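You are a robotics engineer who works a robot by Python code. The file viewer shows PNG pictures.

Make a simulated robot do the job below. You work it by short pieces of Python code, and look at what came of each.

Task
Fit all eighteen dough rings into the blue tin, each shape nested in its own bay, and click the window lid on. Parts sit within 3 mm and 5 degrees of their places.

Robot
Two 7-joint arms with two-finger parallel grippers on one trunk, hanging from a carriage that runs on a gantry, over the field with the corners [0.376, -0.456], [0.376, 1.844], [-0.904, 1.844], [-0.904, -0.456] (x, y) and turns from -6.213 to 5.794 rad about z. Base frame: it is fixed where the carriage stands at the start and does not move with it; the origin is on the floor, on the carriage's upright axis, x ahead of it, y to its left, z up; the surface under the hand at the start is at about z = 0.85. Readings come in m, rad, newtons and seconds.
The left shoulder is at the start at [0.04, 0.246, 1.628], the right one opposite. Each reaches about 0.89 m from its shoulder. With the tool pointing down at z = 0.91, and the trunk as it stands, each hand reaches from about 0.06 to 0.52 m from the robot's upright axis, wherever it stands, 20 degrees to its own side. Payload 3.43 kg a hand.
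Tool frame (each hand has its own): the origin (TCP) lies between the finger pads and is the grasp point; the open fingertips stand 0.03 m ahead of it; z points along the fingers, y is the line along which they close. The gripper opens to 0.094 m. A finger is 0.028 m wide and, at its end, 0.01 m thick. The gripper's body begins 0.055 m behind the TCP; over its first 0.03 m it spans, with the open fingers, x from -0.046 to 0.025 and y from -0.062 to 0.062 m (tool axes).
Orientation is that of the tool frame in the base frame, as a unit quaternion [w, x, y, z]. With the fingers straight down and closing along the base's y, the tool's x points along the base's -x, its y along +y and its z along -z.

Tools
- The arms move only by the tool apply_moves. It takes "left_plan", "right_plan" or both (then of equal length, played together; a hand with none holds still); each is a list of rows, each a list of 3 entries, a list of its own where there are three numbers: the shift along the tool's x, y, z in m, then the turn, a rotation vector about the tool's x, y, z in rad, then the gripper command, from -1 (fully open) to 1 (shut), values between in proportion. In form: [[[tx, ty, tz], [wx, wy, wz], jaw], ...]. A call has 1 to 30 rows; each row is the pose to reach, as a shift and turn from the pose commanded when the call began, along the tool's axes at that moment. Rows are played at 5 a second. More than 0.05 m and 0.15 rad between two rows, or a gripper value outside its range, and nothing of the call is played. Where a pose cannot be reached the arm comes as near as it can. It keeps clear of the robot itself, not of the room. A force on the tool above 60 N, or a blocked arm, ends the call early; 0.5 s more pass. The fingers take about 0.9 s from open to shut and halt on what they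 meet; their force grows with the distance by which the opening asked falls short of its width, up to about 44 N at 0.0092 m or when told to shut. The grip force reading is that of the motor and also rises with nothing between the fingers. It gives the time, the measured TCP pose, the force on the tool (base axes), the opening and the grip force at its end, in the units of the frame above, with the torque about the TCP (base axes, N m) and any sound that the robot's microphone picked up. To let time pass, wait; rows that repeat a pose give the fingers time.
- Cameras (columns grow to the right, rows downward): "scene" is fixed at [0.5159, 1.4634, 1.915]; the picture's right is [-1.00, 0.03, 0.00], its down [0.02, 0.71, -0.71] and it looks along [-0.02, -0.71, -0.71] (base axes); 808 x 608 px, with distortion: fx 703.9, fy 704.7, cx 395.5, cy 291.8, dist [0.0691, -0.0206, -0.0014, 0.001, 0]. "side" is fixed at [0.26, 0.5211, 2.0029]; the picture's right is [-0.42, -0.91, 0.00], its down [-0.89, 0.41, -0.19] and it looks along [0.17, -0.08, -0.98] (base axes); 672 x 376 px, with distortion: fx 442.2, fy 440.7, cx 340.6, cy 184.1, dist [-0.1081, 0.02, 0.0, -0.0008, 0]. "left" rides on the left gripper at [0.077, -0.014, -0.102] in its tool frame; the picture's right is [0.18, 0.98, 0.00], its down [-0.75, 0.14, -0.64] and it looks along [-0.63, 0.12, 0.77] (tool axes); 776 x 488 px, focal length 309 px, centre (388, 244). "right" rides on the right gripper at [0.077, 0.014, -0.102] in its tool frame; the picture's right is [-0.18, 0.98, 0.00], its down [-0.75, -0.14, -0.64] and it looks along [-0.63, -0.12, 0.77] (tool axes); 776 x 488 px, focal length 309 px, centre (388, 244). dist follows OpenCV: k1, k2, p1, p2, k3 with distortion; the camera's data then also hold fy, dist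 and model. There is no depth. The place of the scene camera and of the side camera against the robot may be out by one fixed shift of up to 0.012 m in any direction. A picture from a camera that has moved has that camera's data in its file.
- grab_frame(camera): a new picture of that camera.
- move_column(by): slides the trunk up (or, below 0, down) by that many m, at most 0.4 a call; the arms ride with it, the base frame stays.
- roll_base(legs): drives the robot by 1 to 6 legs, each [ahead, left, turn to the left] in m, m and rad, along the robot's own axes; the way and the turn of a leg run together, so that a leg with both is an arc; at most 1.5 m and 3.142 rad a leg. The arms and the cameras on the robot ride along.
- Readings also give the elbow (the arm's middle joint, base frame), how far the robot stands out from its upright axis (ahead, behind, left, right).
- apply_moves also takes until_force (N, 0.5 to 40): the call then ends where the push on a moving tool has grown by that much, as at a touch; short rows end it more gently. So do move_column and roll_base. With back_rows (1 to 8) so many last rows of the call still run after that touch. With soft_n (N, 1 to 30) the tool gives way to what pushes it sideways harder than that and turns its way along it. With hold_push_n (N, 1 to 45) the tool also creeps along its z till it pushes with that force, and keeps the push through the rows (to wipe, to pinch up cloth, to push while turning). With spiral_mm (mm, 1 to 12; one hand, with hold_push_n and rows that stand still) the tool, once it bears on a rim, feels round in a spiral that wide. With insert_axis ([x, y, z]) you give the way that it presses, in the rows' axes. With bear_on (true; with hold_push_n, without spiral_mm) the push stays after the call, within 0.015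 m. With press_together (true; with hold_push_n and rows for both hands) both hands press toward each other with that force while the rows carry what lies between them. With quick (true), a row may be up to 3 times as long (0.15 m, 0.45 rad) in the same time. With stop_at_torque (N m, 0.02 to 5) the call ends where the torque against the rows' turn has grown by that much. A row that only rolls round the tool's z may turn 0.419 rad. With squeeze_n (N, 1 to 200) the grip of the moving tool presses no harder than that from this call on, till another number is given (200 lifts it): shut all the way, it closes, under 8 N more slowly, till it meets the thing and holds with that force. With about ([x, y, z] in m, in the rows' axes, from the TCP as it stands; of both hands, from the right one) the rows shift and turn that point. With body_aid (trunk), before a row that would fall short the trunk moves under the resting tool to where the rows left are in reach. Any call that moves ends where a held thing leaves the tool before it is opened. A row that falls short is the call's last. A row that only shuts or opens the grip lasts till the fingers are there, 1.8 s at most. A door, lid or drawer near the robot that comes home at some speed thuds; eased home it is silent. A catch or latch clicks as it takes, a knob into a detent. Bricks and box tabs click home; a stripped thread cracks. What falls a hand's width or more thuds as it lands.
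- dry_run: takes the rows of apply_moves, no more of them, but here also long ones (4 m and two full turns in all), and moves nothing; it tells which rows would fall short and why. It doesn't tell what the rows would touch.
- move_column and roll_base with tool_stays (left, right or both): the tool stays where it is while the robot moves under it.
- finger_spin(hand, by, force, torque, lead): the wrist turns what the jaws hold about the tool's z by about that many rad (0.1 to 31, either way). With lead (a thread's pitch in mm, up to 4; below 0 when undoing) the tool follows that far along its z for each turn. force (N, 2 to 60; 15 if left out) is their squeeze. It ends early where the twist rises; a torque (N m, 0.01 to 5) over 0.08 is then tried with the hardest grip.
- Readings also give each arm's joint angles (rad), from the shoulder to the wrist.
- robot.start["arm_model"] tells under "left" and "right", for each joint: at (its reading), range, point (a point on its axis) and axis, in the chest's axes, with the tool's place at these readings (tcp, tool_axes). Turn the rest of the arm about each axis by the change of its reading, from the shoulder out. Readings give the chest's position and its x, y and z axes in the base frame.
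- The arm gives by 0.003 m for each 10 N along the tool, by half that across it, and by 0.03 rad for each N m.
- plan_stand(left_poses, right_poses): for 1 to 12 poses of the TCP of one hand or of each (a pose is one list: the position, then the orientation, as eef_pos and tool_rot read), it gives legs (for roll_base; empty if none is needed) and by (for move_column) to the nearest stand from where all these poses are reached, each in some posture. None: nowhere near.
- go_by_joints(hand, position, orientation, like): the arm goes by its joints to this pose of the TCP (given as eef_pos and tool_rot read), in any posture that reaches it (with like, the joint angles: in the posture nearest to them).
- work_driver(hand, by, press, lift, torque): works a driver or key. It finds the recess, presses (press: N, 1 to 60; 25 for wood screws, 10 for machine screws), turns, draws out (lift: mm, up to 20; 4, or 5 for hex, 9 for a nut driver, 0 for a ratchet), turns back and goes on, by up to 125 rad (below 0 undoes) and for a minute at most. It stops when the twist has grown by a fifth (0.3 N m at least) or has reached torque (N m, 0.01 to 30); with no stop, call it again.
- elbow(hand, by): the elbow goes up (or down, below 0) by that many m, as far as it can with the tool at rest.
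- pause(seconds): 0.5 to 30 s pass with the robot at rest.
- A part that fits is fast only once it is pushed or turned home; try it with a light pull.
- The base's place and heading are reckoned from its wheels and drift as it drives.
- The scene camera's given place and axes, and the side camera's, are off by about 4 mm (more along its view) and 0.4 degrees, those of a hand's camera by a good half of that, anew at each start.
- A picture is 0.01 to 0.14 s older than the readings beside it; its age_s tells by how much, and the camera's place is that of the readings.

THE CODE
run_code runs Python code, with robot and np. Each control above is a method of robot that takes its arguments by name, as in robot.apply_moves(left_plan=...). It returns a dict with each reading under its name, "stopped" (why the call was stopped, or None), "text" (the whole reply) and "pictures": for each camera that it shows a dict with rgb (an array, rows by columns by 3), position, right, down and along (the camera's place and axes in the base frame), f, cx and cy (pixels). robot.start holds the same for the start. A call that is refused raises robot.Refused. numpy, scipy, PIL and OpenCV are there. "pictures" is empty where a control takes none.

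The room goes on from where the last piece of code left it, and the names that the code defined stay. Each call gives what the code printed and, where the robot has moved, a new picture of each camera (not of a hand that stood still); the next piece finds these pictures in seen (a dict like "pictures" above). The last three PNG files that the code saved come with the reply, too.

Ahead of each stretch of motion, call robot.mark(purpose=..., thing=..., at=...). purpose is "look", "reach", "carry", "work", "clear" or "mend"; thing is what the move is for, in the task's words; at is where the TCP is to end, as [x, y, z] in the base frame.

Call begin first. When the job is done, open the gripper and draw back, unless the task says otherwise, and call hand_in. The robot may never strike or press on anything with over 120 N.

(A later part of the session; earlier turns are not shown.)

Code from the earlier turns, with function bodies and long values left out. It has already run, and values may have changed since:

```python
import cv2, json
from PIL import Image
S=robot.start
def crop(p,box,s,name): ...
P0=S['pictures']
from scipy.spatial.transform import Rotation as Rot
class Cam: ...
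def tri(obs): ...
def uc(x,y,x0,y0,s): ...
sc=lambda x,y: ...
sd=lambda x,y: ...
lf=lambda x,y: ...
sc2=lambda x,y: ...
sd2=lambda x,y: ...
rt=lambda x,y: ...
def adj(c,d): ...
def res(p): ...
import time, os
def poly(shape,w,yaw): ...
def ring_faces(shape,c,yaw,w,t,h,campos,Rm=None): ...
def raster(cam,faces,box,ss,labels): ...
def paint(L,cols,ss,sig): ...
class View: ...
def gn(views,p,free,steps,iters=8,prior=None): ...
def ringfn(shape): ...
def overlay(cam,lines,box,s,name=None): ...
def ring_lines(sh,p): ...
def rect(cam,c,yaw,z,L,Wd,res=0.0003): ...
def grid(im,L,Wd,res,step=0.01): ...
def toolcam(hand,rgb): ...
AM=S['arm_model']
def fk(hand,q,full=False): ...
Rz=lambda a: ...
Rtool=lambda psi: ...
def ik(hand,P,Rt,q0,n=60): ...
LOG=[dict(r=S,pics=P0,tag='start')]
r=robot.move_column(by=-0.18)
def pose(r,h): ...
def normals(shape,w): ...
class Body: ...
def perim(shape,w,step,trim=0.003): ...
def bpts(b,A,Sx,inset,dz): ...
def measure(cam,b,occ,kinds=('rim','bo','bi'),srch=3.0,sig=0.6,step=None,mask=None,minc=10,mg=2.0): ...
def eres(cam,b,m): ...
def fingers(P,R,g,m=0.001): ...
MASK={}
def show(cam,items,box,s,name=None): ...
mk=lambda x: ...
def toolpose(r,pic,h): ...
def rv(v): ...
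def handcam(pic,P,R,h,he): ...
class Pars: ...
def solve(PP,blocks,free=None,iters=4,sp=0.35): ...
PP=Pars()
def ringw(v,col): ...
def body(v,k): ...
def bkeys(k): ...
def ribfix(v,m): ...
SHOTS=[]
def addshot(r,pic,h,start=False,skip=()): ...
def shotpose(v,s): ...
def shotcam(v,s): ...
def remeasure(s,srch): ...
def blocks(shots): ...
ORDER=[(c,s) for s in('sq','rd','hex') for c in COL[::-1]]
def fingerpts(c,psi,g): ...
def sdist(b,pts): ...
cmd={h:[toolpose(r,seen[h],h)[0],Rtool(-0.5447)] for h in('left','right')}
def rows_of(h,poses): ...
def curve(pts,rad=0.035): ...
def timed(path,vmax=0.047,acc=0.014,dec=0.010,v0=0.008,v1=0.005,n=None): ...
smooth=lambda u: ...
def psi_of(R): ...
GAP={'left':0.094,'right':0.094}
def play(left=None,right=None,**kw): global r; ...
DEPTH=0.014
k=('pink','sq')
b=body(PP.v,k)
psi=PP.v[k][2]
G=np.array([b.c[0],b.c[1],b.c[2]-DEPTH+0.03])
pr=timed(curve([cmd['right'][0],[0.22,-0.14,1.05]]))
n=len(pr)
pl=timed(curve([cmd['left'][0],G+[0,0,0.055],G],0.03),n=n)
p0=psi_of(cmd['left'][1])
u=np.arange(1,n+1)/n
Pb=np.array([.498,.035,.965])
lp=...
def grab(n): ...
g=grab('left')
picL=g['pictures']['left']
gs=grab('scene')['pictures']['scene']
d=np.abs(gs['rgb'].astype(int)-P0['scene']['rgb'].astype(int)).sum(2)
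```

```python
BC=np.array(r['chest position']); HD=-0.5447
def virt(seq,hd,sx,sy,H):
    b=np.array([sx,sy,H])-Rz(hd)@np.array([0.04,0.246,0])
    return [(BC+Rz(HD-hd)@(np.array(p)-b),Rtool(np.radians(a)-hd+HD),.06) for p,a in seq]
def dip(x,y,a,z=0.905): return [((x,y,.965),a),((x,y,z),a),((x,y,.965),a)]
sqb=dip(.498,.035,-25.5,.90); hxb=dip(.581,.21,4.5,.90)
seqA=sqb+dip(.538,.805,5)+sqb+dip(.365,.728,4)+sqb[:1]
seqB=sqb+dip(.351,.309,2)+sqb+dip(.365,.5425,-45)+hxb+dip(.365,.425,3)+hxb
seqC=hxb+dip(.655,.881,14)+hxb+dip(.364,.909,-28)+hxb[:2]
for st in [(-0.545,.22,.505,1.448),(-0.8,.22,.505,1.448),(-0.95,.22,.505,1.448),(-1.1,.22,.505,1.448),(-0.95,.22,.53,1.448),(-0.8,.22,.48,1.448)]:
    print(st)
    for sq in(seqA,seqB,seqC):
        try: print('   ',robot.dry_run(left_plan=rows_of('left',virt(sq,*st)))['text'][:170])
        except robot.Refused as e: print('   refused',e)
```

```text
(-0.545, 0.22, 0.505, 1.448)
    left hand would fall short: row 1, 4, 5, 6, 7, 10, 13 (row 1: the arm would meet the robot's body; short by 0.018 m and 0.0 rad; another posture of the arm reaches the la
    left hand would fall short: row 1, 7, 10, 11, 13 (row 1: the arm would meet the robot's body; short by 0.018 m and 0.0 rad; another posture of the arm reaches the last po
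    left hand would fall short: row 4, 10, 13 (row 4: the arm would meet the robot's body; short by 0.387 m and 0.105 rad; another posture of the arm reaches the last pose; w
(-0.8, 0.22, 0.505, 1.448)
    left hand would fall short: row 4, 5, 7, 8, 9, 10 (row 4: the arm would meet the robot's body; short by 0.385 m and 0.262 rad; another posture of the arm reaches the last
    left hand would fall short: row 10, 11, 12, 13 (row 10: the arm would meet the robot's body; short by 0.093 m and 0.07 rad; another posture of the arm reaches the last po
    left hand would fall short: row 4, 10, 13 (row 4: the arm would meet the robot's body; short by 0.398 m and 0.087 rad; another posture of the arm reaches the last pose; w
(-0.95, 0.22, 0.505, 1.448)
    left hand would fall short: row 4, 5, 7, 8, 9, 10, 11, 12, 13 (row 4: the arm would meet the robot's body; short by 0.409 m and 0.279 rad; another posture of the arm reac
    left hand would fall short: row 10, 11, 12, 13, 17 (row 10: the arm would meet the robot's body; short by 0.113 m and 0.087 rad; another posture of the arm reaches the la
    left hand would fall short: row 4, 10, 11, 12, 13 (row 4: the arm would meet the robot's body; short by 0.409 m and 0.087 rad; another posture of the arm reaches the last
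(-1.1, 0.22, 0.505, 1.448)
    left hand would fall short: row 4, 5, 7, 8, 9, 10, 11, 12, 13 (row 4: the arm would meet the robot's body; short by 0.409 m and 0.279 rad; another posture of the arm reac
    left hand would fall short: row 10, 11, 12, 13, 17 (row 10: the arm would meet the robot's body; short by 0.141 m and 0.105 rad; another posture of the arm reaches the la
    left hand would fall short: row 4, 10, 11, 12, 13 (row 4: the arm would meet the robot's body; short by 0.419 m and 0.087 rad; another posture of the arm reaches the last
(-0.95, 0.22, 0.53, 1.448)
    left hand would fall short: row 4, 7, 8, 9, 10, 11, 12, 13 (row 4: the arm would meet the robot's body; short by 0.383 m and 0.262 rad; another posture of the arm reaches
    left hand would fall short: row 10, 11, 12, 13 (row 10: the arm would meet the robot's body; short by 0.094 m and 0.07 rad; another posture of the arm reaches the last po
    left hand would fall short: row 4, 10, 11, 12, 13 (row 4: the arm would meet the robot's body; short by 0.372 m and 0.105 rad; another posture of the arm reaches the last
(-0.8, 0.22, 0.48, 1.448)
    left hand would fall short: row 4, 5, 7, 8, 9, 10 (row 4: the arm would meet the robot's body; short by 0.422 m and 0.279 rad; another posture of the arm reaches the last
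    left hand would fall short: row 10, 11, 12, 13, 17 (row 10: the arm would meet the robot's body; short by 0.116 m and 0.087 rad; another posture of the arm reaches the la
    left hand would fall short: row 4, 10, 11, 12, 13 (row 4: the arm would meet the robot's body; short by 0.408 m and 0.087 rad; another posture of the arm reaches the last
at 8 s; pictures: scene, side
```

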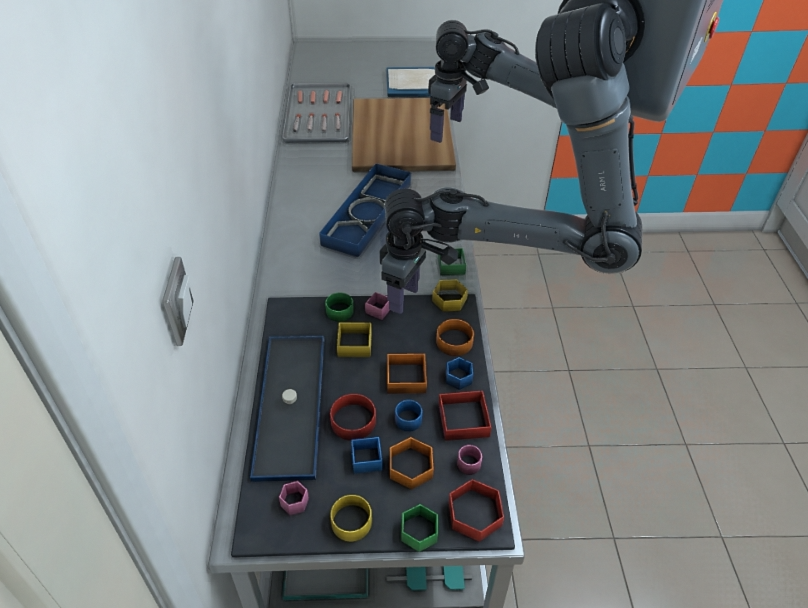

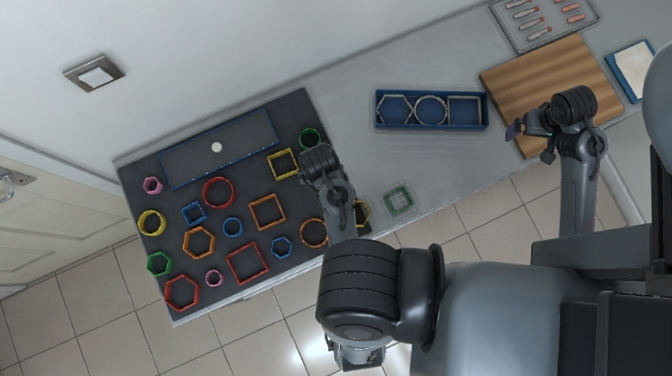

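```python
def track(hand,q,P1,R1,step=0.01,Wq=None):
    q=np.array(q,float); rg=np.array(AM[hand]['range']); P0_,R0=fk(hand,q); w=Rot.from_matrix(R1@R0.T).as_rotvec()
    n=max(2,int(np.linalg.norm(P1-P0_)/step),int(np.linalg.norm(w)/0.05)); out=[]; Wq=np.ones(7) if Wq is None else Wq
    for i in range(1,n+1):
        P=P0_+(P1-P0_)*i/n; Rt=rv(w*i/n)@R0
        for _ in range(2):
            p,R,pts,ax=fkf(hand,q); e=np.r_[P-p,cv2.Rodrigues(Rt@R.T)[0].ravel()]
            J=np.vstack([np.cross(ax,p-pts).T,ax.T]); q=q+Wq*(J.T@np.linalg.solve((J*Wq)@J.T+1e-6*np.eye(6),e))
        out.append(q.copy())
    return np.array(out)
_AX={h:np.array(AM[h]['axis'])/np.linalg.norm(AM[h]['axis'],axis=1,keepdims=True) for h in AM}; _PT={h:np.array(AM[h]['point']) for h in AM}
def fkf(hand,q):
    m=AM[hand]; R=np.eye(3); t=np.zeros(3); pts=np.zeros((7,3));ax=np.zeros((7,3))
    for i in range(7):
        a=_AX[hand][i];p=_PT[hand][i]; pts[i]=R@p+t; ax[i]=R@a
        Ri=rv(a*(q[i]-m['at'][i])); t=R@(p-Ri@p)+t; R=R@Ri
    return R@np.array(m['tcp'])+t,R@np.array(m['tool_axes']).T,pts,ax
for h in('left','right'):
    qa=LOG[2]['r'][h+'_joint angles']; qb=np.array(r[h+'_joint angles'])
    print(h,np.array(qa),'\n  real',qb,'\n  pinv',track(h,qa,*fk(h,qb))[-1], '\n elbow',fk(h,qb,True)[2][3])
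qL=np.array(r['left_joint angles'])
def chest(p,a,hd,sx,sy,H):
    b=np.array([sx,sy,H])-Rz(hd)@np.array([0.04,0.246,0]); return Rz(-hd)@(np.array(p)-b),Rtool(np.radians(a)-hd)
for st in[(-0.545,.22,.505,1.448),(-0.8,.22,.505,1.448)]:
    q=qL
    for i,(p,a) in enumerate(seqA[:7]):
        Q=track('left',q,*chest(p,a,*st)); q=Q[-1]; print(i+1,q,'min q2',Q[:,1].min().round(2),Q[Q[:,1].argmin()][:4],len(Q),Q[:,1].argmin())
```

```text
left [-0.548 -0.021  0.124  2.264  0.314 -1.724 -0.428] 
  real [-0.428 -0.084  0.25   2.094  0.325 -1.667 -0.55 ] 
  pinv [-0.4281 -0.0831  0.2489  2.0939  0.3281 -1.6671 -0.5517] 
 elbow [-0.0728  0.2255 -0.3203]
right [ 0.295 -0.161 -0.576  1.473  0.129 -1.808  0.469] 
  real [ 0.023 -0.14  -0.117  1.895 -0.365 -1.957  0.461] 
  pinv [ 0.05    0.0172 -0.313   1.9032  0.0901 -1.946   0.2276] 
 elbow [ 0.0788 -0.1953 -0.3341]
1 [ 0.4381 -0.2347 -0.5097  1.1372  0.3722 -1.6344  0.2848] min q2 -0.23 [ 0.4381 -0.2347 -0.5097  1.1372] 43 42
2 [ 0.4497 -0.2815 -0.4305  0.9108  0.3265 -1.4269  0.2843] min q2 -0.28 [ 0.4497 -0.2815 -0.4305  0.9108] 6 5
3 [ 0.4384 -0.235  -0.5104  1.1366  0.3766 -1.6342  0.2812] min q2 -0.27 [ 0.4433 -0.2734 -0.4455  0.9549] 6 0
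4 [-0.0227  0.1667  1.1603  1.61    0.4466 -1.7734 -0.971 ] min q2 -0.21 [ 0.4159 -0.2136 -0.5137  1.1806] 77 0
5 [ 0.0409  0.1418  1.2148  1.4474  0.4261 -1.5968 -1.0121] min q2 0.14 [0.0409 0.1418 1.2148 1.4474] 6 5
6 [-0.0232  0.1672  1.1591  1.6096  0.4507 -1.7736 -0.9738] min q2 0.14 [0.0276 0.1444 1.2017 1.4826] 5 0
7 [ 0.4388 -0.2355 -0.5114  1.1357  0.3836 -1.634   0.2753] min q2 -0.24 [ 0.4388 -0.2355 -0.5114  1.1357] 77 76
1 [ 0.4847 -0.1251 -0.2875  1.128   0.4385 -1.6325  0.229 ] min q2 -0.13 [ 0.4847 -0.1251 -0.2875  1.128 ] 37 36
2 [ 0.5057 -0.1744 -0.1933  0.9013  0.3827 -1.4204  0.2299] min q2 -0.17 [ 0.5057 -0.1744 -0.1933  0.9013] 6 5
3 [ 0.4851 -0.1254 -0.2883  1.1271  0.4439 -1.6323  0.2244] min q2 -0.17 [ 0.4978 -0.1672 -0.2103  0.9454] 6 0
4 [-0.0778  0.1647  1.3907  1.6014  0.5381 -1.7782 -1.0335] min q2 -0.11 [ 0.4589 -0.1087 -0.2913  1.1713] 77 0
5 [ 0.0052  0.1551  1.4571  1.4379  0.5125 -1.5957 -1.0836] min q2 0.15 [-0.0086  0.1544  1.4439  1.4675] 6 4
6 [-0.0785  0.1652  1.3891  1.6009  0.5434 -1.7785 -1.0371] min q2 0.15 [-0.0114  0.1545  1.4412  1.4731] 5 0
7 [ 0.4859 -0.126  -0.2895  1.1258  0.4527 -1.632   0.217 ] min q2 -0.13 [ 0.4859 -0.126  -0.2895  1.1258] 77 76
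at 8 s; pictures: none, as the robot has not moved
```

```python
import re
def dip(x,y,a,z=0.905,zt=0.955): return [((x,y,zt),a),((x,y,z),a),((x,y,zt),a)]
sqb=dip(.498,.035,-25.5,.90); hxb=dip(.581,.21,4.5,.90); rdb=dip(.538,.12,-25.5,.90)
seqA=sqb+dip(.538,.805,5)+sqb+dip(.365,.728,4)+sqb[:1]
seqB=sqb+dip(.351,.309,2)+rdb+dip(.365,.5425,-45)+hxb+dip(.365,.425,3)+hxb
seqC=hxb+dip(.655,.881,14)+hxb+dip(.364,.909,-28)+hxb[:2]
def tryit(st,seqs):
    o=[]
    for sq in seqs:
        t=robot.dry_run(left_plan=rows_of('left',virt(sq,*st)))['text']
        m=re.search(r'row (\d+): ([^;]*); short by ([\d.]+)',t)
        o.append('ok' if 'fall short' not in t else 'r%s %s %s'%(m.group(1),m.group(2)[-12:],m.group(3)))
    return o
t0=time.time()
for st in [(hd,sx,sy,H) for H in(1.48,1.51) for hd in(-0.55,-0.8) for sx,sy in((.22,.505),(.26,.505),(.30,.505))]:
    print(st,tryit(st,(seqA,seqB,seqC)),round(time.time()-t0))
```

```text
(-0.55, 0.22, 0.505, 1.48) ["r10 robot's body 0.27", "r10 robot's body 0.1", 'ok'] 2
(-0.55, 0.26, 0.505, 1.48) ["r1 robot's body 0.042", "r1 robot's body 0.042", 'ok'] 4
(-0.55, 0.3, 0.505, 1.48) ["r1 robot's body 0.036", "r1 robot's body 0.036", "r10 robot's body 0.311"] 8
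(-0.8, 0.22, 0.505, 1.48) ["r10 robot's body 0.162", "r10 robot's body 0.056", 'ok'] 11
(-0.8, 0.26, 0.505, 1.48) ["r10 robot's body 0.282", "r10 robot's body 0.107", 'ok'] 14
(-0.8, 0.3, 0.505, 1.48) ["r4 robot's body 0.337", "r10 robot's body 0.107", "r10 robot's body 0.401"] 17
(-0.55, 0.22, 0.505, 1.51) ["r10 robot's body 0.266", "r10 robot's body 0.086", 'r5 is stretched 0.008'] 20
(-0.55, 0.26, 0.505, 1.51) ["r1 robot's body 0.036", "r1 robot's body 0.036", "r10 robot's body 0.427"] 24
(-0.55, 0.3, 0.505, 1.51) ["r1 robot's body 0.048", "r1 robot's body 0.048", "r10 robot's body 0.451"] 29
(-0.8, 0.22, 0.505, 1.51) ["r10 robot's body 0.294", "r10 robot's body 0.12", 'r5 is stretched 0.008'] 33
(-0.8, 0.26, 0.505, 1.51) ["r10 robot's body 0.308", "r10 robot's body 0.126", "r10 robot's body 0.425"] 37
(-0.8, 0.3, 0.505, 1.51) ["r4 robot's body 0.364", "r10 robot's body 0.109", "r10 robot's body 0.487"] 41
at 8 s; pictures: scene, side
```

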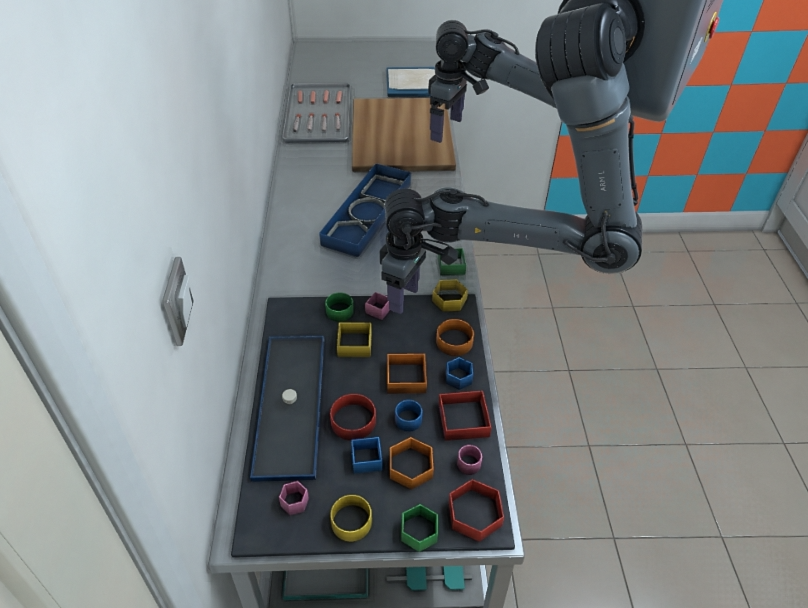

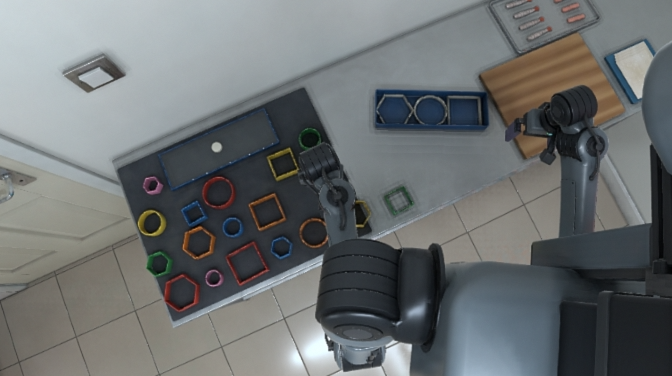

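```python
def swivel(hand,q,ds,n):
    q=np.array(q,float); P,Rt=fk(hand,q); out=[]; prev=None
    for i in range(n):
        p,R,pts,ax=fkf(hand,q); J=np.vstack([np.cross(ax,p-pts).T,ax.T]); nv=np.linalg.svd(J)[2][-1]
        nv=nv*np.sign(nv[4] if prev is None else nv@prev); prev=nv; q=q+nv*ds
        for _ in range(2):
            p,R,pts,ax=fkf(hand,q); J=np.vstack([np.cross(ax,p-pts).T,ax.T]); q=q+np.linalg.pinv(J)@np.r_[P-p,cv2.Rodrigues(Rt@R.T)[0].ravel()]
        out.append(np.r_[q,fkf(hand,q)[2][3]])
    return np.array(out)
for h,q in(('right',LOG[2]['r']['right_joint angles']),('right',r['right_joint angles']),('left',qL)):
    print(h); print(np.vstack([swivel(h,q,-.05,12)[::-4],np.r_[q,fkf(h,np.array(q))[2][3]],swivel(h,q,.05,36)[3::4]]).round(3))
print(LOG[2]['r']['text'][-200:])
print([x for x in dir(robot) if not x.startswith('_')])
```

```text
right
[[ 0.272 -0.219 -0.421  1.461 -0.343 -1.813  0.798  0.156 -0.16  -0.308]
 [ 0.275 -0.197 -0.473  1.471 -0.186 -1.809  0.688  0.156 -0.166 -0.309]
 [ 0.283 -0.178 -0.525  1.475 -0.029 -1.807  0.579  0.158 -0.171 -0.31 ]
 [ 0.295 -0.161 -0.576  1.473  0.129 -1.808  0.469  0.162 -0.175 -0.31 ]
 [ 0.311 -0.147 -0.627  1.466  0.287 -1.811  0.359  0.166 -0.178 -0.309]
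 [ 0.332 -0.136 -0.677  1.452  0.443 -1.817  0.249  0.172 -0.181 -0.307]
 [ 0.356 -0.127 -0.726  1.433  0.599 -1.826  0.139  0.178 -0.183 -0.304]
 [ 0.384 -0.122 -0.774  1.409  0.754 -1.839  0.028  0.186 -0.183 -0.301]
 [ 0.415 -0.119 -0.821  1.378  0.907 -1.856 -0.082  0.194 -0.183 -0.297]
 [ 0.45  -0.119 -0.87   1.341  1.057 -1.878 -0.192  0.203 -0.182 -0.292]
 [ 0.488 -0.12  -0.919  1.299  1.205 -1.908 -0.3    0.213 -0.181 -0.286]
 [ 0.53  -0.12  -0.974  1.251  1.348 -1.949 -0.403  0.224 -0.18  -0.279]
 [ 0.578 -0.119 -1.037  1.199  1.486 -2.005 -0.496  0.235 -0.179 -0.27 ]]
right
[[ 0.051 -0.32   0.099  1.858 -0.834 -2.013  0.695  0.088 -0.142 -0.32 ]
 [ 0.035 -0.259  0.024  1.873 -0.68  -1.988  0.62   0.083 -0.16  -0.326]
 [ 0.026 -0.198 -0.047  1.886 -0.523 -1.97   0.541  0.08  -0.178 -0.331]
 [ 0.023 -0.14  -0.117  1.895 -0.365 -1.957  0.461  0.079 -0.195 -0.334]
 [ 0.027 -0.083 -0.186  1.901 -0.206 -1.949  0.38   0.08  -0.212 -0.336]
 [ 0.036 -0.028 -0.254  1.904 -0.046 -1.945  0.298  0.083 -0.229 -0.337]
 [ 0.053  0.025 -0.323  1.903  0.113 -1.946  0.216  0.088 -0.245 -0.337]
 [ 0.076  0.076 -0.393  1.899  0.272 -1.952  0.134  0.094 -0.26  -0.336]
 [ 0.105  0.125 -0.465  1.892  0.43  -1.962  0.054  0.103 -0.274 -0.333]
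 [ 0.141  0.172 -0.539  1.881  0.586 -1.977 -0.025  0.114 -0.288 -0.329]
 [ 0.183  0.217 -0.616  1.868  0.74  -1.997 -0.102  0.126 -0.301 -0.324]
 [ 0.233  0.26  -0.698  1.852  0.891 -2.024 -0.175  0.14  -0.314 -0.318]
 [ 0.289  0.3   -0.784  1.833  1.038 -2.057 -0.243  0.155 -0.325 -0.31 ]]
left
[[-0.39  -0.208  0.428  2.098 -0.161 -1.663 -0.277 -0.061  0.189 -0.32 ]
 [-0.408 -0.169  0.367  2.099  0.001 -1.662 -0.368 -0.067  0.2   -0.32 ]
 [-0.421 -0.128  0.308  2.098  0.163 -1.663 -0.459 -0.071  0.212 -0.32 ]
 [-0.428 -0.084  0.25   2.094  0.325 -1.667 -0.55  -0.073  0.225 -0.32 ]
 [-0.429 -0.038  0.193  2.088  0.487 -1.674 -0.641 -0.073  0.239 -0.321]
 [-0.426  0.011  0.136  2.079  0.649 -1.683 -0.73  -0.072  0.254 -0.321]
 [-0.417  0.062  0.079  2.068  0.81  -1.697 -0.818 -0.068  0.27  -0.322]
 [-0.403  0.118  0.021  2.054  0.97  -1.715 -0.903 -0.063  0.287 -0.322]
 [-0.386  0.178 -0.04   2.039  1.129 -1.739 -0.983 -0.057  0.305 -0.321]
 [-0.364  0.244 -0.106  2.021  1.285 -1.77  -1.055 -0.048  0.325 -0.319]
 [-0.338  0.317 -0.179  2.001  1.436 -1.809 -1.116 -0.038  0.347 -0.316]
 [-0.306  0.398 -0.262  1.981  1.58  -1.857 -1.162 -0.026  0.37  -0.31 ]
 [-0.267  0.484 -0.356  1.961  1.714 -1.913 -1.189 -0.012  0.394 -0.302]]
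robot x, y, heading: [0.0596, 0.3124, -0.545]
stands out: [0.515, 0.177, 0.37, 0.312]
chest position: [0.0579, 0.3152, 1.448]
chest axes: [[0.8554, -0.518, 0.0], [0.518, 0.8554, 0.0], [0.0, 0.0, 1.0]]
['Refused', 'start']
at 8 s; pictures: none, as the robot has not moved
```

```python
def at_fail(st,seq,row,short):
    q=qL
    for i,(p,a) in enumerate(seq[:row]):
        Q=track('left',q,*chest(p,a,*st)); q=Q[-1]
    L=np.linalg.norm(np.array(seq[row-1][0])-(seq[row-2][0] if row>1 else cmd['left'][0]))
    j=int(len(Q)*(1-short/L))-1; p,R,pts,ax=fkf('left',Q[j]); cam=p+R@[0.085,-.014,-0.11]
    d=pts[3]-pts[4]; d/=np.linalg.norm(d); w=cam-pts[4]
    print(st,row,Q[j].round(2),'cam-forearm',np.linalg.norm(w-d*(w@d)).round(3),'elbow',pts[3].round(3))
at_fail((-0.545,.22,.505,1.448),seqA,4,.385)
at_fail((-0.8,.22,.505,1.448),seqA,4,.385)
at_fail((-0.55,.22,.505,1.48),seqA,10,.27);at_fail((-0.55,.22,.505,1.51),seqA,10,.266)
at_fail((-0.8,.22,.505,1.48),seqA,10,.162);at_fail((-0.8,.22,.505,1.51),seqA,10,.294)
at_fail((-0.55,.22,.505,1.48),seqB,10,.1);at_fail((-0.8,.22,.505,1.48),seqB,10,.056);at_fail((-0.8,.22,.505,1.51),seqB,10,.12)
at_fail((-0.55,.26,.505,1.48),seqA,1,.042);at_fail((-0.55,.26,.505,1.51),seqA,1,.036);at_fail((-0.545,.22,.505,1.448),seqA,1,.018)
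at_fail((-0.55,.30,.505,1.51),seqC,10,.451);at_fail((-0.8,.30,.505,1.48),seqC,10,.401)
p,R,pts,ax=fkf('right',np.array(r['right_joint angles'])); cam=p+R@[0.085,.014,-0.11]; d=pts[3]-pts[4]; d/=np.linalg.norm(d); w=cam-pts[4]; print(np.linalg.norm(w-d*(w@d)))
p,R,pts,ax=fkf('right',np.array(S['right_joint angles'])); cam=p+R@[0.085,.014,-0.11]; d=pts[3]-pts[4]; d/=np.linalg.norm(d); w=cam-pts[4]; print(np.linalg.norm(w-d*(w@d)))
p,R,pts,ax=fkf('left',np.array(S['left_joint angles'])); cam=p+R@[0.085,-.014,-0.11]; d=pts[3]-pts[4]; d/=np.linalg.norm(d); w=cam-pts[4]; print(np.linalg.norm(w-d*(w@d)))
```

```text
(-0.545, 0.22, 0.505, 1.448) 4 [-0.24  0.07  0.07  1.98  0.47 -1.76 -0.15] cam-forearm 0.065 elbow [-0.01   0.272 -0.336]
(-0.8, 0.22, 0.505, 1.448) 4 [-0.25  0.04  0.29  1.97  0.55 -1.77 -0.2 ] cam-forearm 0.064 elbow [-0.015  0.267 -0.335]
(-0.55, 0.22, 0.505, 1.48) 10 [-0.55 -0.06  0.1   2.13  0.56 -1.57 -0.26] cam-forearm 0.081 elbow [-0.111  0.228 -0.304]
(-0.55, 0.22, 0.505, 1.51) 10 [-0.53 -0.15  0.17  2.04  0.48 -1.48 -0.27] cam-forearm 0.087 elbow [-0.103  0.202 -0.306]
(-0.8, 0.22, 0.505, 1.48) 10 [-0.4  -0.46  0.78  2.15  0.6  -1.55 -0.74] cam-forearm 0.094 elbow [-0.063  0.116 -0.297]
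(-0.8, 0.22, 0.505, 1.51) 10 [-0.47 -0.18  0.26  2.01  0.58 -1.5  -0.24] cam-forearm 0.086 elbow [-0.083  0.195 -0.313]
(-0.55, 0.22, 0.505, 1.48) 10 [-0.6  -0.08  0.1   2.15  0.33 -1.55 -0.62] cam-forearm 0.09 elbow [-0.124  0.223 -0.297]
(-0.8, 0.22, 0.505, 1.48) 10 [-0.59 -0.35  0.45  2.19  0.37 -1.51 -0.87] cam-forearm 0.102 elbow [-0.115  0.143 -0.285]
(-0.8, 0.22, 0.505, 1.51) 10 [-0.51 -0.2   0.28  2.04  0.35 -1.49 -0.59] cam-forearm 0.093 elbow [-0.097  0.188 -0.306]
(-0.55, 0.26, 0.505, 1.48) 1 [ 0.25 -0.14 -0.56  1.32  0.41 -1.61  0.27] cam-forearm 0.082 elbow [ 0.148  0.182 -0.316]
(-0.55, 0.26, 0.505, 1.51) 1 [ 0.27 -0.19 -0.53  1.19  0.42 -1.51  0.24] cam-forearm 0.087 elbow [ 0.153  0.166 -0.311]
(-0.545, 0.22, 0.505, 1.448) 1 [ 0.39 -0.2  -0.51  1.2   0.38 -1.64  0.26] cam-forearm 0.081 elbow [ 0.189  0.164 -0.295]
(-0.55, 0.3, 0.505, 1.51) 10 [-0.53 -0.2   0.26  2.05  0.4  -1.48 -0.31] cam-forearm 0.088 elbow [-0.101  0.188 -0.304]
(-0.8, 0.3, 0.505, 1.48) 10 [-0.48 -0.4   0.62  2.16  0.53 -1.54 -0.63] cam-forearm 0.09 elbow [-0.084  0.131 -0.295]
0.06561667459321993
0.07967675584130342
0.07037839203258006
at 8 s; pictures: none, as the robot has not moved
```

```python
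PICK={('pink','sq'):(.52,.45,-29),('blue','sq'):(.538,.805,5),('green','sq'):(.351,.309,2),('yellow','sq'):(.563,.544,-2),('orange','sq'):(.464,.63,-1),('red','sq'):(.365,.728,4),
('pink','rd'):(.365,.818,-55),('blue','rd'):(.464,.726,-45),('green','rd'):(.595,.453,-45),('yellow','rd'):(.562,.918,-45),('orange','rd'):(.365,.5425,-55),('red','rd'):(.563,.726,-55),
('pink','hex'):(.655,.881,-46),('blue','hex'):(.365,.633,-33),('green','hex'):(.455,.937,-34),('yellow','hex'):(.365,.425,-57),('orange','hex'):(.463,.822,-31),('red','hex'):(.364,.909,-28)}
BAYP={'sq':(.498,.035,-25.5),'rd':(.538,.12,-55),'hex':(.581,.21,-55.5)}
def metrics(Q):
    o=[]
    for q in Q:
        p,R,pts,ax=fkf('left',q); cam=p+R@[0.085,-.014,-0.11]; d=pts[3]-pts[4]; d/=np.linalg.norm(d); w=cam-pts[4]
        e=pts[3]; o.append([np.linalg.norm(w-d*max(w@d,0)),e[1]+0.3*np.clip(e[0]-0.05,0,.3),q[1],-abs(q[4]),q[3],-q[3],-abs(q[5]),-abs(q[6])])
    return np.min(o,0)
def evalstand(st,q5,keys,zt=0.952,verbose=False):
    q=track('left',qL,*chest((.47,.45,zt),-29,*st),step=.03)[-1]
    sw=swivel('left',q,0.1*np.sign(q5-q[4]),25); q=sw[np.abs(sw[:,4]-q5).argmin(),:7]; M=[]
    for k in keys:
        x,y,a=PICK[k]; bx,by,ba=BAYP[k[1]]; Qs=[]
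        for p,aa in(((bx,by,zt),ba),((bx,by,.9),ba),((bx,by,zt),ba),((x,y,zt),a),((x,y,.905),a),((x,y,zt),a)):
            Q=track('left',q,*chest(p,aa,*st),step=.04); q=Q[-1]; Qs.append(Q)
        m=metrics(np.vstack(Qs)); M.append(m)
        if verbose: print(k,m.round(3))
    return np.min(M,0)
keys=[('blue','sq'),('red','sq'),('yellow','rd'),('orange','rd'),('pink','hex'),('blue','hex'),('red','hex')]
res_=[]; t0=time.time()
for H in(1.448,1.48):
  for hd in(-0.1,-0.3,-0.545):
    for sx,sy in((.19,.505),(.22,.505),(.22,.47)):
      for q5 in(0.5,0.85,1.15):
        try: m=evalstand((hd,sx,sy,H),q5,keys)
        except Exception as e: continue
        s_=min((m[0]-.066)/.015,(m[1]-.18)/.03,(1.466+m[3])/.2,(m[4]-.35)/.25,(2.51+m[5])/.2)
        res_.append((round(s_,2),H,hd,sx,sy,q5,m.round(3)))
for o in sorted(res_,key=lambda o:-o[0])[:14]: print(o)
print(time.time()-t0)
```

```text
(np.float64(-1.14), 1.448, -0.545, 0.19, 0.505, 0.5, array([ 0.063,  0.146, -0.341, -1.191,  0.462, -2.245, -1.826, -2.426]))
(np.float64(-1.61), 1.448, -0.3, 0.22, 0.505, 0.5, array([ 0.064,  0.132, -0.407, -1.184,  0.722, -2.293, -1.823, -2.477]))
(np.float64(-1.67), 1.448, -0.3, 0.19, 0.505, 0.5, array([ 0.063,  0.13 , -0.441, -1.257,  0.459, -2.243, -1.837, -2.472]))
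(np.float64(-1.78), 1.448, -0.1, 0.22, 0.47, 0.5, array([ 0.064,  0.127, -0.362, -1.132,  0.458, -2.275, -1.813, -2.441]))
(np.float64(-1.8), 1.448, -0.3, 0.22, 0.47, 0.5, array([ 0.064,  0.126, -0.405, -1.049,  0.463, -2.277, -1.803, -2.388]))
(np.float64(-1.97), 1.48, -0.3, 0.19, 0.505, 0.5, array([ 0.07 ,  0.121, -0.494, -0.994,  0.367, -2.148, -1.698, -1.911]))
(np.float64(-2.11), 1.48, -0.545, 0.19, 0.505, 0.5, array([ 0.071,  0.117, -0.459, -0.96 ,  0.374, -2.151, -1.696, -1.905]))
(np.float64(-2.3), 1.48, -0.3, 0.22, 0.505, 0.5, array([ 0.072,  0.111, -0.481, -0.99 ,  0.515, -2.202, -1.697, -2.333]))
(np.float64(-2.35), 1.448, -0.545, 0.22, 0.505, 0.5, array([ 0.064,  0.11 , -0.46 , -1.145,  0.724, -2.294, -1.818, -2.454]))
(np.float64(-2.36), 1.48, -0.1, 0.22, 0.47, 0.5, array([ 0.072,  0.109, -0.422, -0.879,  0.381, -2.187, -1.686, -1.93 ]))
(np.float64(-2.5), 1.48, -0.3, 0.22, 0.47, 0.5, array([ 0.072,  0.105, -0.482, -0.848,  0.385, -2.189, -1.685, -1.919]))
(np.float64(-2.73), 1.448, -0.1, 0.22, 0.505, 0.5, array([ 0.064,  0.098, -0.472, -1.286,  0.718, -2.29 , -1.837, -2.54 ]))
(np.float64(-2.79), 1.448, -0.545, 0.22, 0.47, 0.5, array([ 0.064,  0.096, -0.519, -1.033,  0.464, -2.278, -1.8  , -2.374]))
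(np.float64(-2.82), 1.48, -0.545, 0.22, 0.505, 0.85, array([ 0.067,  0.095, -0.545, -1.888,  0.534, -2.212, -1.789, -2.396]))
33.55406308174133
at 8 s; pictures: none, as the robot has not moved
```

```python
def score(m): return min((m[0]-.066)/.012,(m[1]-.18)/.025,(1.466+m[3])/.2,(m[4]-.35)/.25,(2.51+m[5])/.2)
from scipy.optimize import minimize
BEST={}
t0=time.time()
for sh,x0 in(('sq',(-0.35,.16,.41,1.49)),('rd',(-0.25,.15,.52,1.46)),('hex',(-0.2,.18,.57,1.47))):
    keys=[k for k in ORDER if k[1]==sh]
    f=lambda x:-score(evalstand(tuple(x),0.35,keys))
    x0=np.array(x0); o=minimize(f,x0,method='Nelder-Mead',options=dict(maxfev=60,initial_simplex=np.vstack([x0,x0+np.diag([-.15,-.03,-.03,.02])])))
    BEST[sh]=o.x; print(sh,o.x,-o.fun,round(time.time()-t0)); evalstand(tuple(o.x),0.35,keys,verbose=True)
```

```text
sq [-0.5629  0.1504  0.43    1.4947] 0.6655026771581323 23
('pink', 'sq') [ 0.077  0.214 -0.233 -0.571  0.79  -1.812 -1.627 -0.849]
('blue', 'sq') [ 0.077  0.212 -0.238 -0.645  0.758 -1.685 -1.629 -0.981]
('green', 'sq') [ 0.075  0.197 -0.248 -1.164  0.775 -1.967 -1.646 -0.976]
('yellow', 'sq') [ 0.074  0.204 -0.27  -1.137  0.75  -1.888 -1.653 -0.874]
('orange', 'sq') [ 0.078  0.202 -0.28  -0.947  0.738 -1.762 -1.644 -1.231]
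('red', 'sq') [ 0.077  0.199 -0.293 -1.113  0.723 -1.892 -1.657 -1.626]
rd [-0.3777  0.13    0.5255  1.4687] 0.5811478521287085 46
('pink', 'rd') [ 0.073  0.204 -0.287 -0.346  0.566 -1.958 -1.699 -1.849]
('blue', 'rd') [ 0.079  0.203 -0.291 -0.274  0.563 -1.958 -1.696 -1.766]
('green', 'rd') [ 0.08   0.202 -0.295 -0.286  0.56  -1.804 -1.696 -1.307]
('yellow', 'rd') [ 0.084  0.201 -0.299 -0.314  0.516 -1.599 -1.682 -1.491]
('orange', 'rd') [ 0.079  0.196 -0.302 -0.389  0.552 -2.096 -1.701 -1.453]
('red', 'rd') [ 0.08   0.197 -0.311 -0.398  0.543 -2.061 -1.701 -1.463]
hex [-0.1793  0.1581  0.5616  1.4566] 0.17393796040027665 77
('pink', 'hex') [ 0.068  0.187 -0.281 -0.37   0.519 -1.837 -1.735 -1.287]
('blue', 'hex') [ 0.072  0.184 -0.279 -0.332  0.865 -2.164 -1.731 -1.228]
('green', 'hex') [ 0.072  0.187 -0.282 -0.326  0.863 -2.144 -1.732 -1.536]
('yellow', 'hex') [ 0.072  0.186 -0.284 -0.308  0.862 -2.104 -1.73  -1.496]
('orange', 'hex') [ 0.072  0.185 -0.288 -0.296  0.86  -2.006 -1.731 -1.395]
('red', 'hex') [ 0.076  0.184 -0.29  -0.306  0.858 -1.983 -1.732 -1.715]
at 8 s; pictures: none, as the robot has not moved
```

```python
def seqs_for(sh,zt=0.952):
    bx,by,ba=BAYP[sh]; b=dip(bx,by,ba,.90,zt); ks=[k for k in ORDER if k[1]==sh]; out=[]
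    for i in(0,2,4):
        s=b[:1]
        for k in ks[i:i+2]: s=s+dip(*PICK[k],.905,zt)+b[:1]
        out.append(s+b[1:2])
    return out
for sh in BEST:
    for d in([0,0,0,0],[0,0,0,.012],[0,-.015,0,0],[.12,0,0,0],[-.12,0,0,0]):
        st=tuple(BEST[sh]+d); print(sh,np.round(st,3),tryit(st,seqs_for(sh)))
```

```text
sq [-0.563  0.15   0.43   1.495] ['ok', 'ok', 'ok']
sq [-0.563  0.15   0.43   1.507] ['ok', 'ok', 'ok']
sq [-0.563  0.135  0.43   1.495] ['ok', 'ok', 'ok']
sq [-0.443  0.15   0.43   1.495] ['ok', 'ok', "r6 robot's body 0.211"]
sq [-0.683  0.15   0.43   1.495] ['ok', 'ok', 'ok']
rd [-0.378  0.13   0.526  1.469] ['ok', 'ok', 'ok']
rd [-0.378  0.13   0.526  1.481] ['ok', 'ok', 'ok']
rd [-0.378  0.115  0.526  1.469] ['ok', 'ok', 'ok']
rd [-0.258  0.13   0.526  1.469] ['ok', 'ok', "r2 robot's body 0.017"]
rd [-0.498  0.13   0.526  1.469] ['ok', 'ok', 'ok']
hex [-0.179  0.158  0.562  1.457] ["r6 robot's body 0.044", 'ok', 'ok']
hex [-0.179  0.158  0.562  1.469] ["r6 robot's body 0.048", 'ok', 'ok']
hex [-0.179  0.143  0.562  1.457] ['ok', 'ok', 'ok']
hex [-0.059  0.158  0.562  1.457] ["r1 robot's body 0.066", "r1 robot's body 0.066", "r1 robot's body 0.066"]
hex [-0.299  0.158  0.562  1.457] ['ok', 'ok', 'ok']
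at 8 s; pictures: scene, side
```

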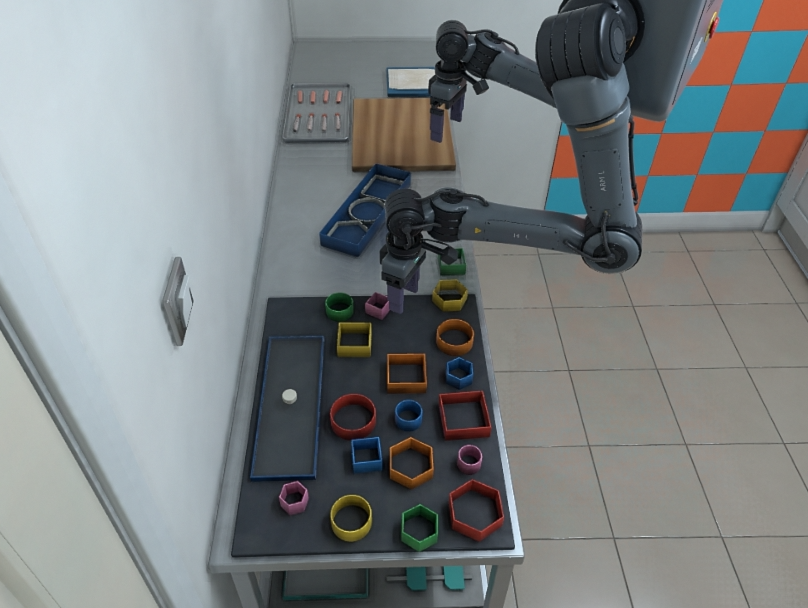

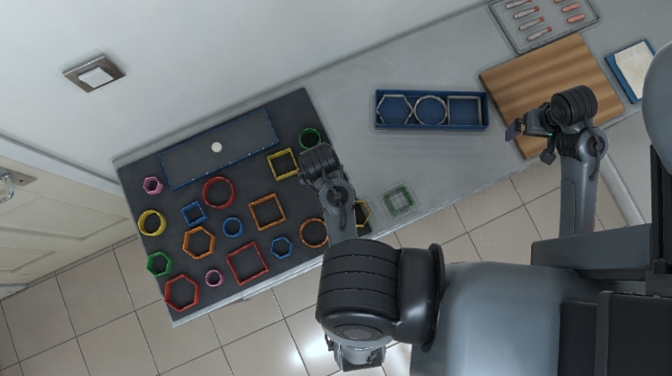

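```python
for st in[(-0.65,.14,.43,1.48),(-0.65,.14,.43,1.47),(-0.75,.14,.43,1.48)]: print('sq',st,tryit(st,seqs_for('sq')))
for st in[(-0.5,.14,.55,1.465),(-0.5,.14,.55,1.48),(-0.42,.145,.55,1.475),(-0.6,.14,.55,1.47)]: print('rd/hex',st,tryit(st,seqs_for('rd')),tryit(st,seqs_for('hex')))
for st in[(-0.35,.155,.57,1.48),(-0.45,.15,.58,1.48)]: print('hex',st,tryit(st,seqs_for('hex')))
```

```text
sq (-0.65, 0.14, 0.43, 1.48) ['ok', 'ok', 'ok']
sq (-0.65, 0.14, 0.43, 1.47) ['ok', 'ok', 'ok']
sq (-0.75, 0.14, 0.43, 1.48) ['ok', 'ok', 'ok']
rd/hex (-0.5, 0.14, 0.55, 1.465) ['ok', 'ok', 'ok'] ['r3 is stretched 0.024', 'ok', 'ok']
rd/hex (-0.5, 0.14, 0.55, 1.48) ['ok', 'ok', "r3 robot's body 0.012"] ['r3 is stretched 0.038', 'ok', 'ok']
rd/hex (-0.42, 0.145, 0.55, 1.475) ['ok', 'ok', 'ok'] ['r3 is stretched 0.027', 'ok', 'ok']
rd/hex (-0.6, 0.14, 0.55, 1.47) ['ok', 'ok', 'ok'] ['r3 is stretched 0.028', 'ok', 'ok']
hex (-0.35, 0.155, 0.57, 1.48) ['ok', 'ok', 'ok']
hex (-0.45, 0.15, 0.58, 1.48) ["r7 robot's body 0.023", 'ok', 'ok']
at 8 s; pictures: scene, side
```

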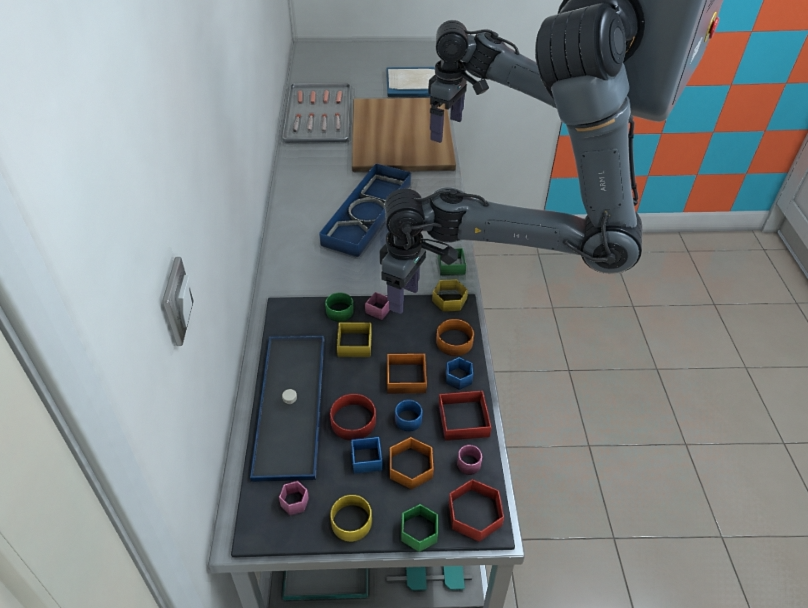

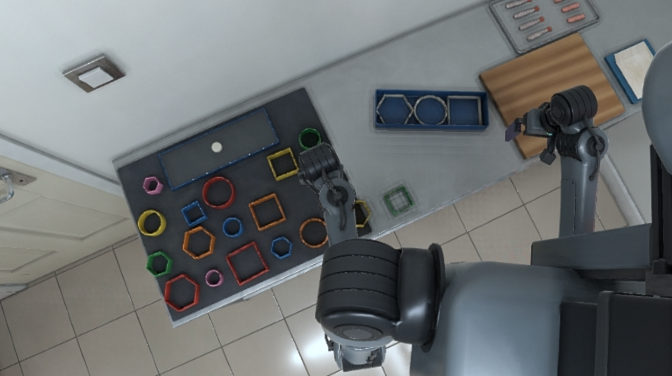

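```python
k=('pink','sq')
for s in SHOTS: s['skip'].add(k); s['m'].pop(k,None)
s=addshot(r,picL,'left'); s['skip'].add(k)
cam=shotcam(PP.v,s); X=cam.onz(np.array([782/2,497/2]),PP.v['z'][0]); print(X)
PP.add(k,[X[0],X[1],-0.5],[.02,.02,.2]); s['skip'].discard(k)
for srch in(4,2.5,1.5):
    remeasure(s,srch); print(solve(PP,blocks([s]),[s['key'],k]))
print(solve(PP,blocks(SHOTS),iters=3))
for kk in('he_left','z','dims',k,s['key'],'tin'): print(kk,PP.v[kk],PP.post[kk])
show(shotcam(PP.v,s),[(body(PP.v,kk),m) for kk,m in s['m'].items()],(0,0,776,400),2,'a.png')
def look(h='left'):
    global pic
    pic=grab(h)['pictures'][h]; return pic
def play(left=None,right=None,quiet=False,**kw):
    global r
    a={}
    if left is not None: a['left_plan']=rows_of('left',left)
    if right is not None: a['right_plan']=rows_of('right',right)
    r=robot.apply_moves(**a,**kw); short='out of reach' in r['text']; r['short']=short
    for h,pl in(('left',left),('right',right)):
        if pl is None: continue
        P,R=toolpose(r,look(h),h); cmd[h]=[np.array(pl[-1][0],float),pl[-1][1]]; GAP[h]=pl[-1][2]
        e=P-cmd[h][0]; er=Rot.from_matrix(R@cmd[h][1].T).as_rotvec()
        if r['stopped'] or short:
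            cmd[h][0]=P
            if np.linalg.norm(er)>0.01: cmd[h][1]=Rtool(psi_of(R))
        print(h,'t',r['time'],'P',P,'err mm',(e*1000).round(1),'rot mrad',(er*1000).round(1),'gap',r[h+'_finger_gap'],'grip',r[h+'_grip_force'],'F',r[h+'_wrist_force'],'cz',r['chest position'][2])
    if r['stopped']: print('STOPPED',r['stopped'])
    ex=[l for l in r['text'].split('\n') if not any(l.startswith(x) for x in('time','left_','right_','trunk travel','robot x','stands out','chest ','left joints allow','right joints allow'))]
    if ex: print('  text:',ex)
    return r
Ps,Rs=shotpose(PP.v,s); print(Ps,cmd['left'][0],psi_of(Rs),psi_of(cmd['left'][1]))
cmd['left']=[np.array(pl[5]),Rtool(-0.5095)]
```

```text
[0.5144 0.4532 0.8898]
(360, 0.13)
(359, 0.129)
(358, 0.125)
(5544, 0.124)
he_left [-0.0018 -0.0008  0.0003 -0.0007  0.002   0.0025] [0.0012 0.0012 0.0012 0.0007 0.0008 0.002 ]
z [0.8899 0.8799] [0.0013 0.0013]
dims [0.0393 0.008  0.0021 0.0293] [0.0001 0.     0.0001 0.0001]
('pink', 'sq') [ 0.5146  0.4519 -0.547 ] [0.0012 0.0012 0.0051]
shot8 [ 0.0001 -0.0001 -0.0001  0.0007  0.0014 -0.001 ] [0.0003 0.0003 0.0004 0.0007 0.0008 0.0007]
tin [0.5381 0.1201 0.8906 1.126 ] [0.0014 0.0014 0.0013 0.002 ]
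[0.4639 0.4689 0.9388] [0.4632 0.4689 0.9388] -0.5088576459925 -0.5060761044310456
at 8 s; pictures: a.png
```

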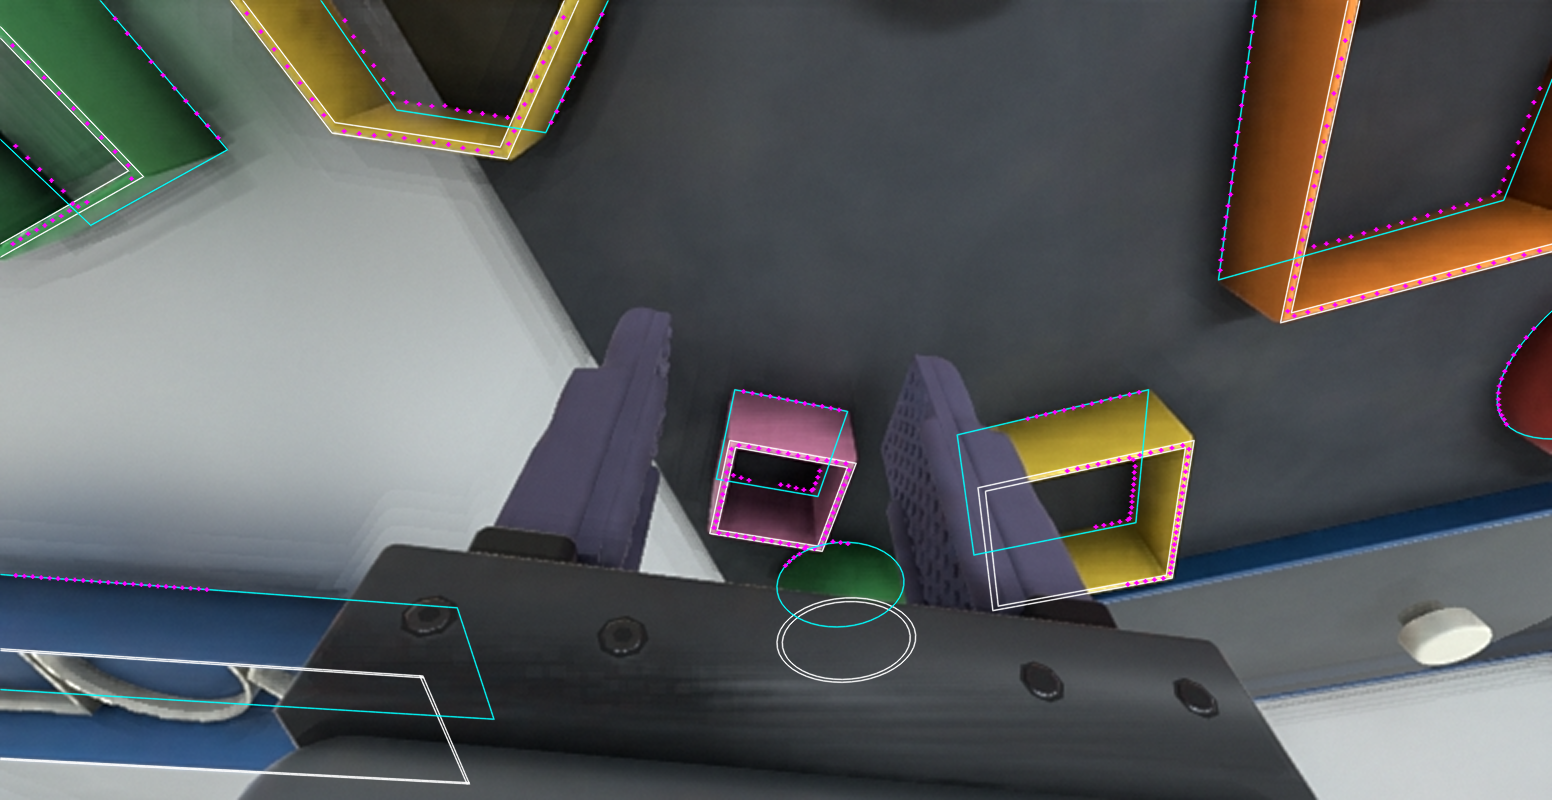

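```python
b=body(PP.v,k); psi=PP.v[k][2]; G=np.array([b.c[0],b.c[1],b.c[2]-DEPTH+0.03])
pl=timed(curve([cmd['left'][0],G+[0,0,0.034],G],0.018)); n=len(pl); u=np.arange(1,n+1)/n; p0=psi_of(cmd['left'][1])
robot.mark(purpose="reach",thing="pink square ring",at=[float(x) for x in G])
play(left=[(pl[i],Rtool(p0+(psi-p0)*smooth(u[i]*1.6)),b.w+0.016) for i in range(n)])
# in-hand fit, all in the tool's frame
def tcam(pic): return handcam(pic,np.zeros(3),np.eye(3),'left',PP.v['he_left'])
FL=np.diag([-1.,1,-1])   # upright body's axes in the tool frame
def heldbody(k,x):
    return Body(k[1],x[:3],rv([x[3],x[4],0])@FL@Rz(x[5]),ringw(PP.v,k[0]),PP.v['dims'][2],PP.v['dims'][3])
def fit_held(k,pic,g,x0,srchs=(5,3,2,1.5),sd=(.005,.005,.005,.03,.03,.1),occ=()):
    c=tcam(pic); Q=Pars(); Q.add('x',x0,sd if k[1]!='rd' else list(sd[:5])+[1e-6])
    fo=fingers(np.zeros(3),np.eye(3),g,0.0015)+list(occ)
    for sr in srchs:
        m=measure(c,heldbody(k,Q.v['x']),fo,srch=sr,mask=MASK['left'],step=0.002,sig=0.7)
        q=solve(Q,[(['x'],lambda v:eres(c,heldbody(k,v['x']),m))],iters=3,sp=0.6)
    return Q.v['x'].copy(),m,q,c
rel=lambda k:0 if k[1]!='hex' else np.pi/6
x,m,q,c=fit_held(k,pic,r['left_finger_gap'],[0,0,0.03-DEPTH,0,0,0]); print(x,q)
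show(c,[(heldbody(k,x),m)],(270,80,520,300),5,'a.png');
```

```text
left t 9.1 P [0.5146 0.4529 0.9065] err mm [0.  1.  0.6] rot mrad [-2.7  2.   3. ] gap 0.055 grip 0.0 F [-0.3, 0.8, 0.2] cz 1.4479
[-0.0007 -0.0002  0.0163  0.0276 -0.0086 -0.0216] (103, 0.184)
at 9 s; pictures: scene, left, side, a.png
```

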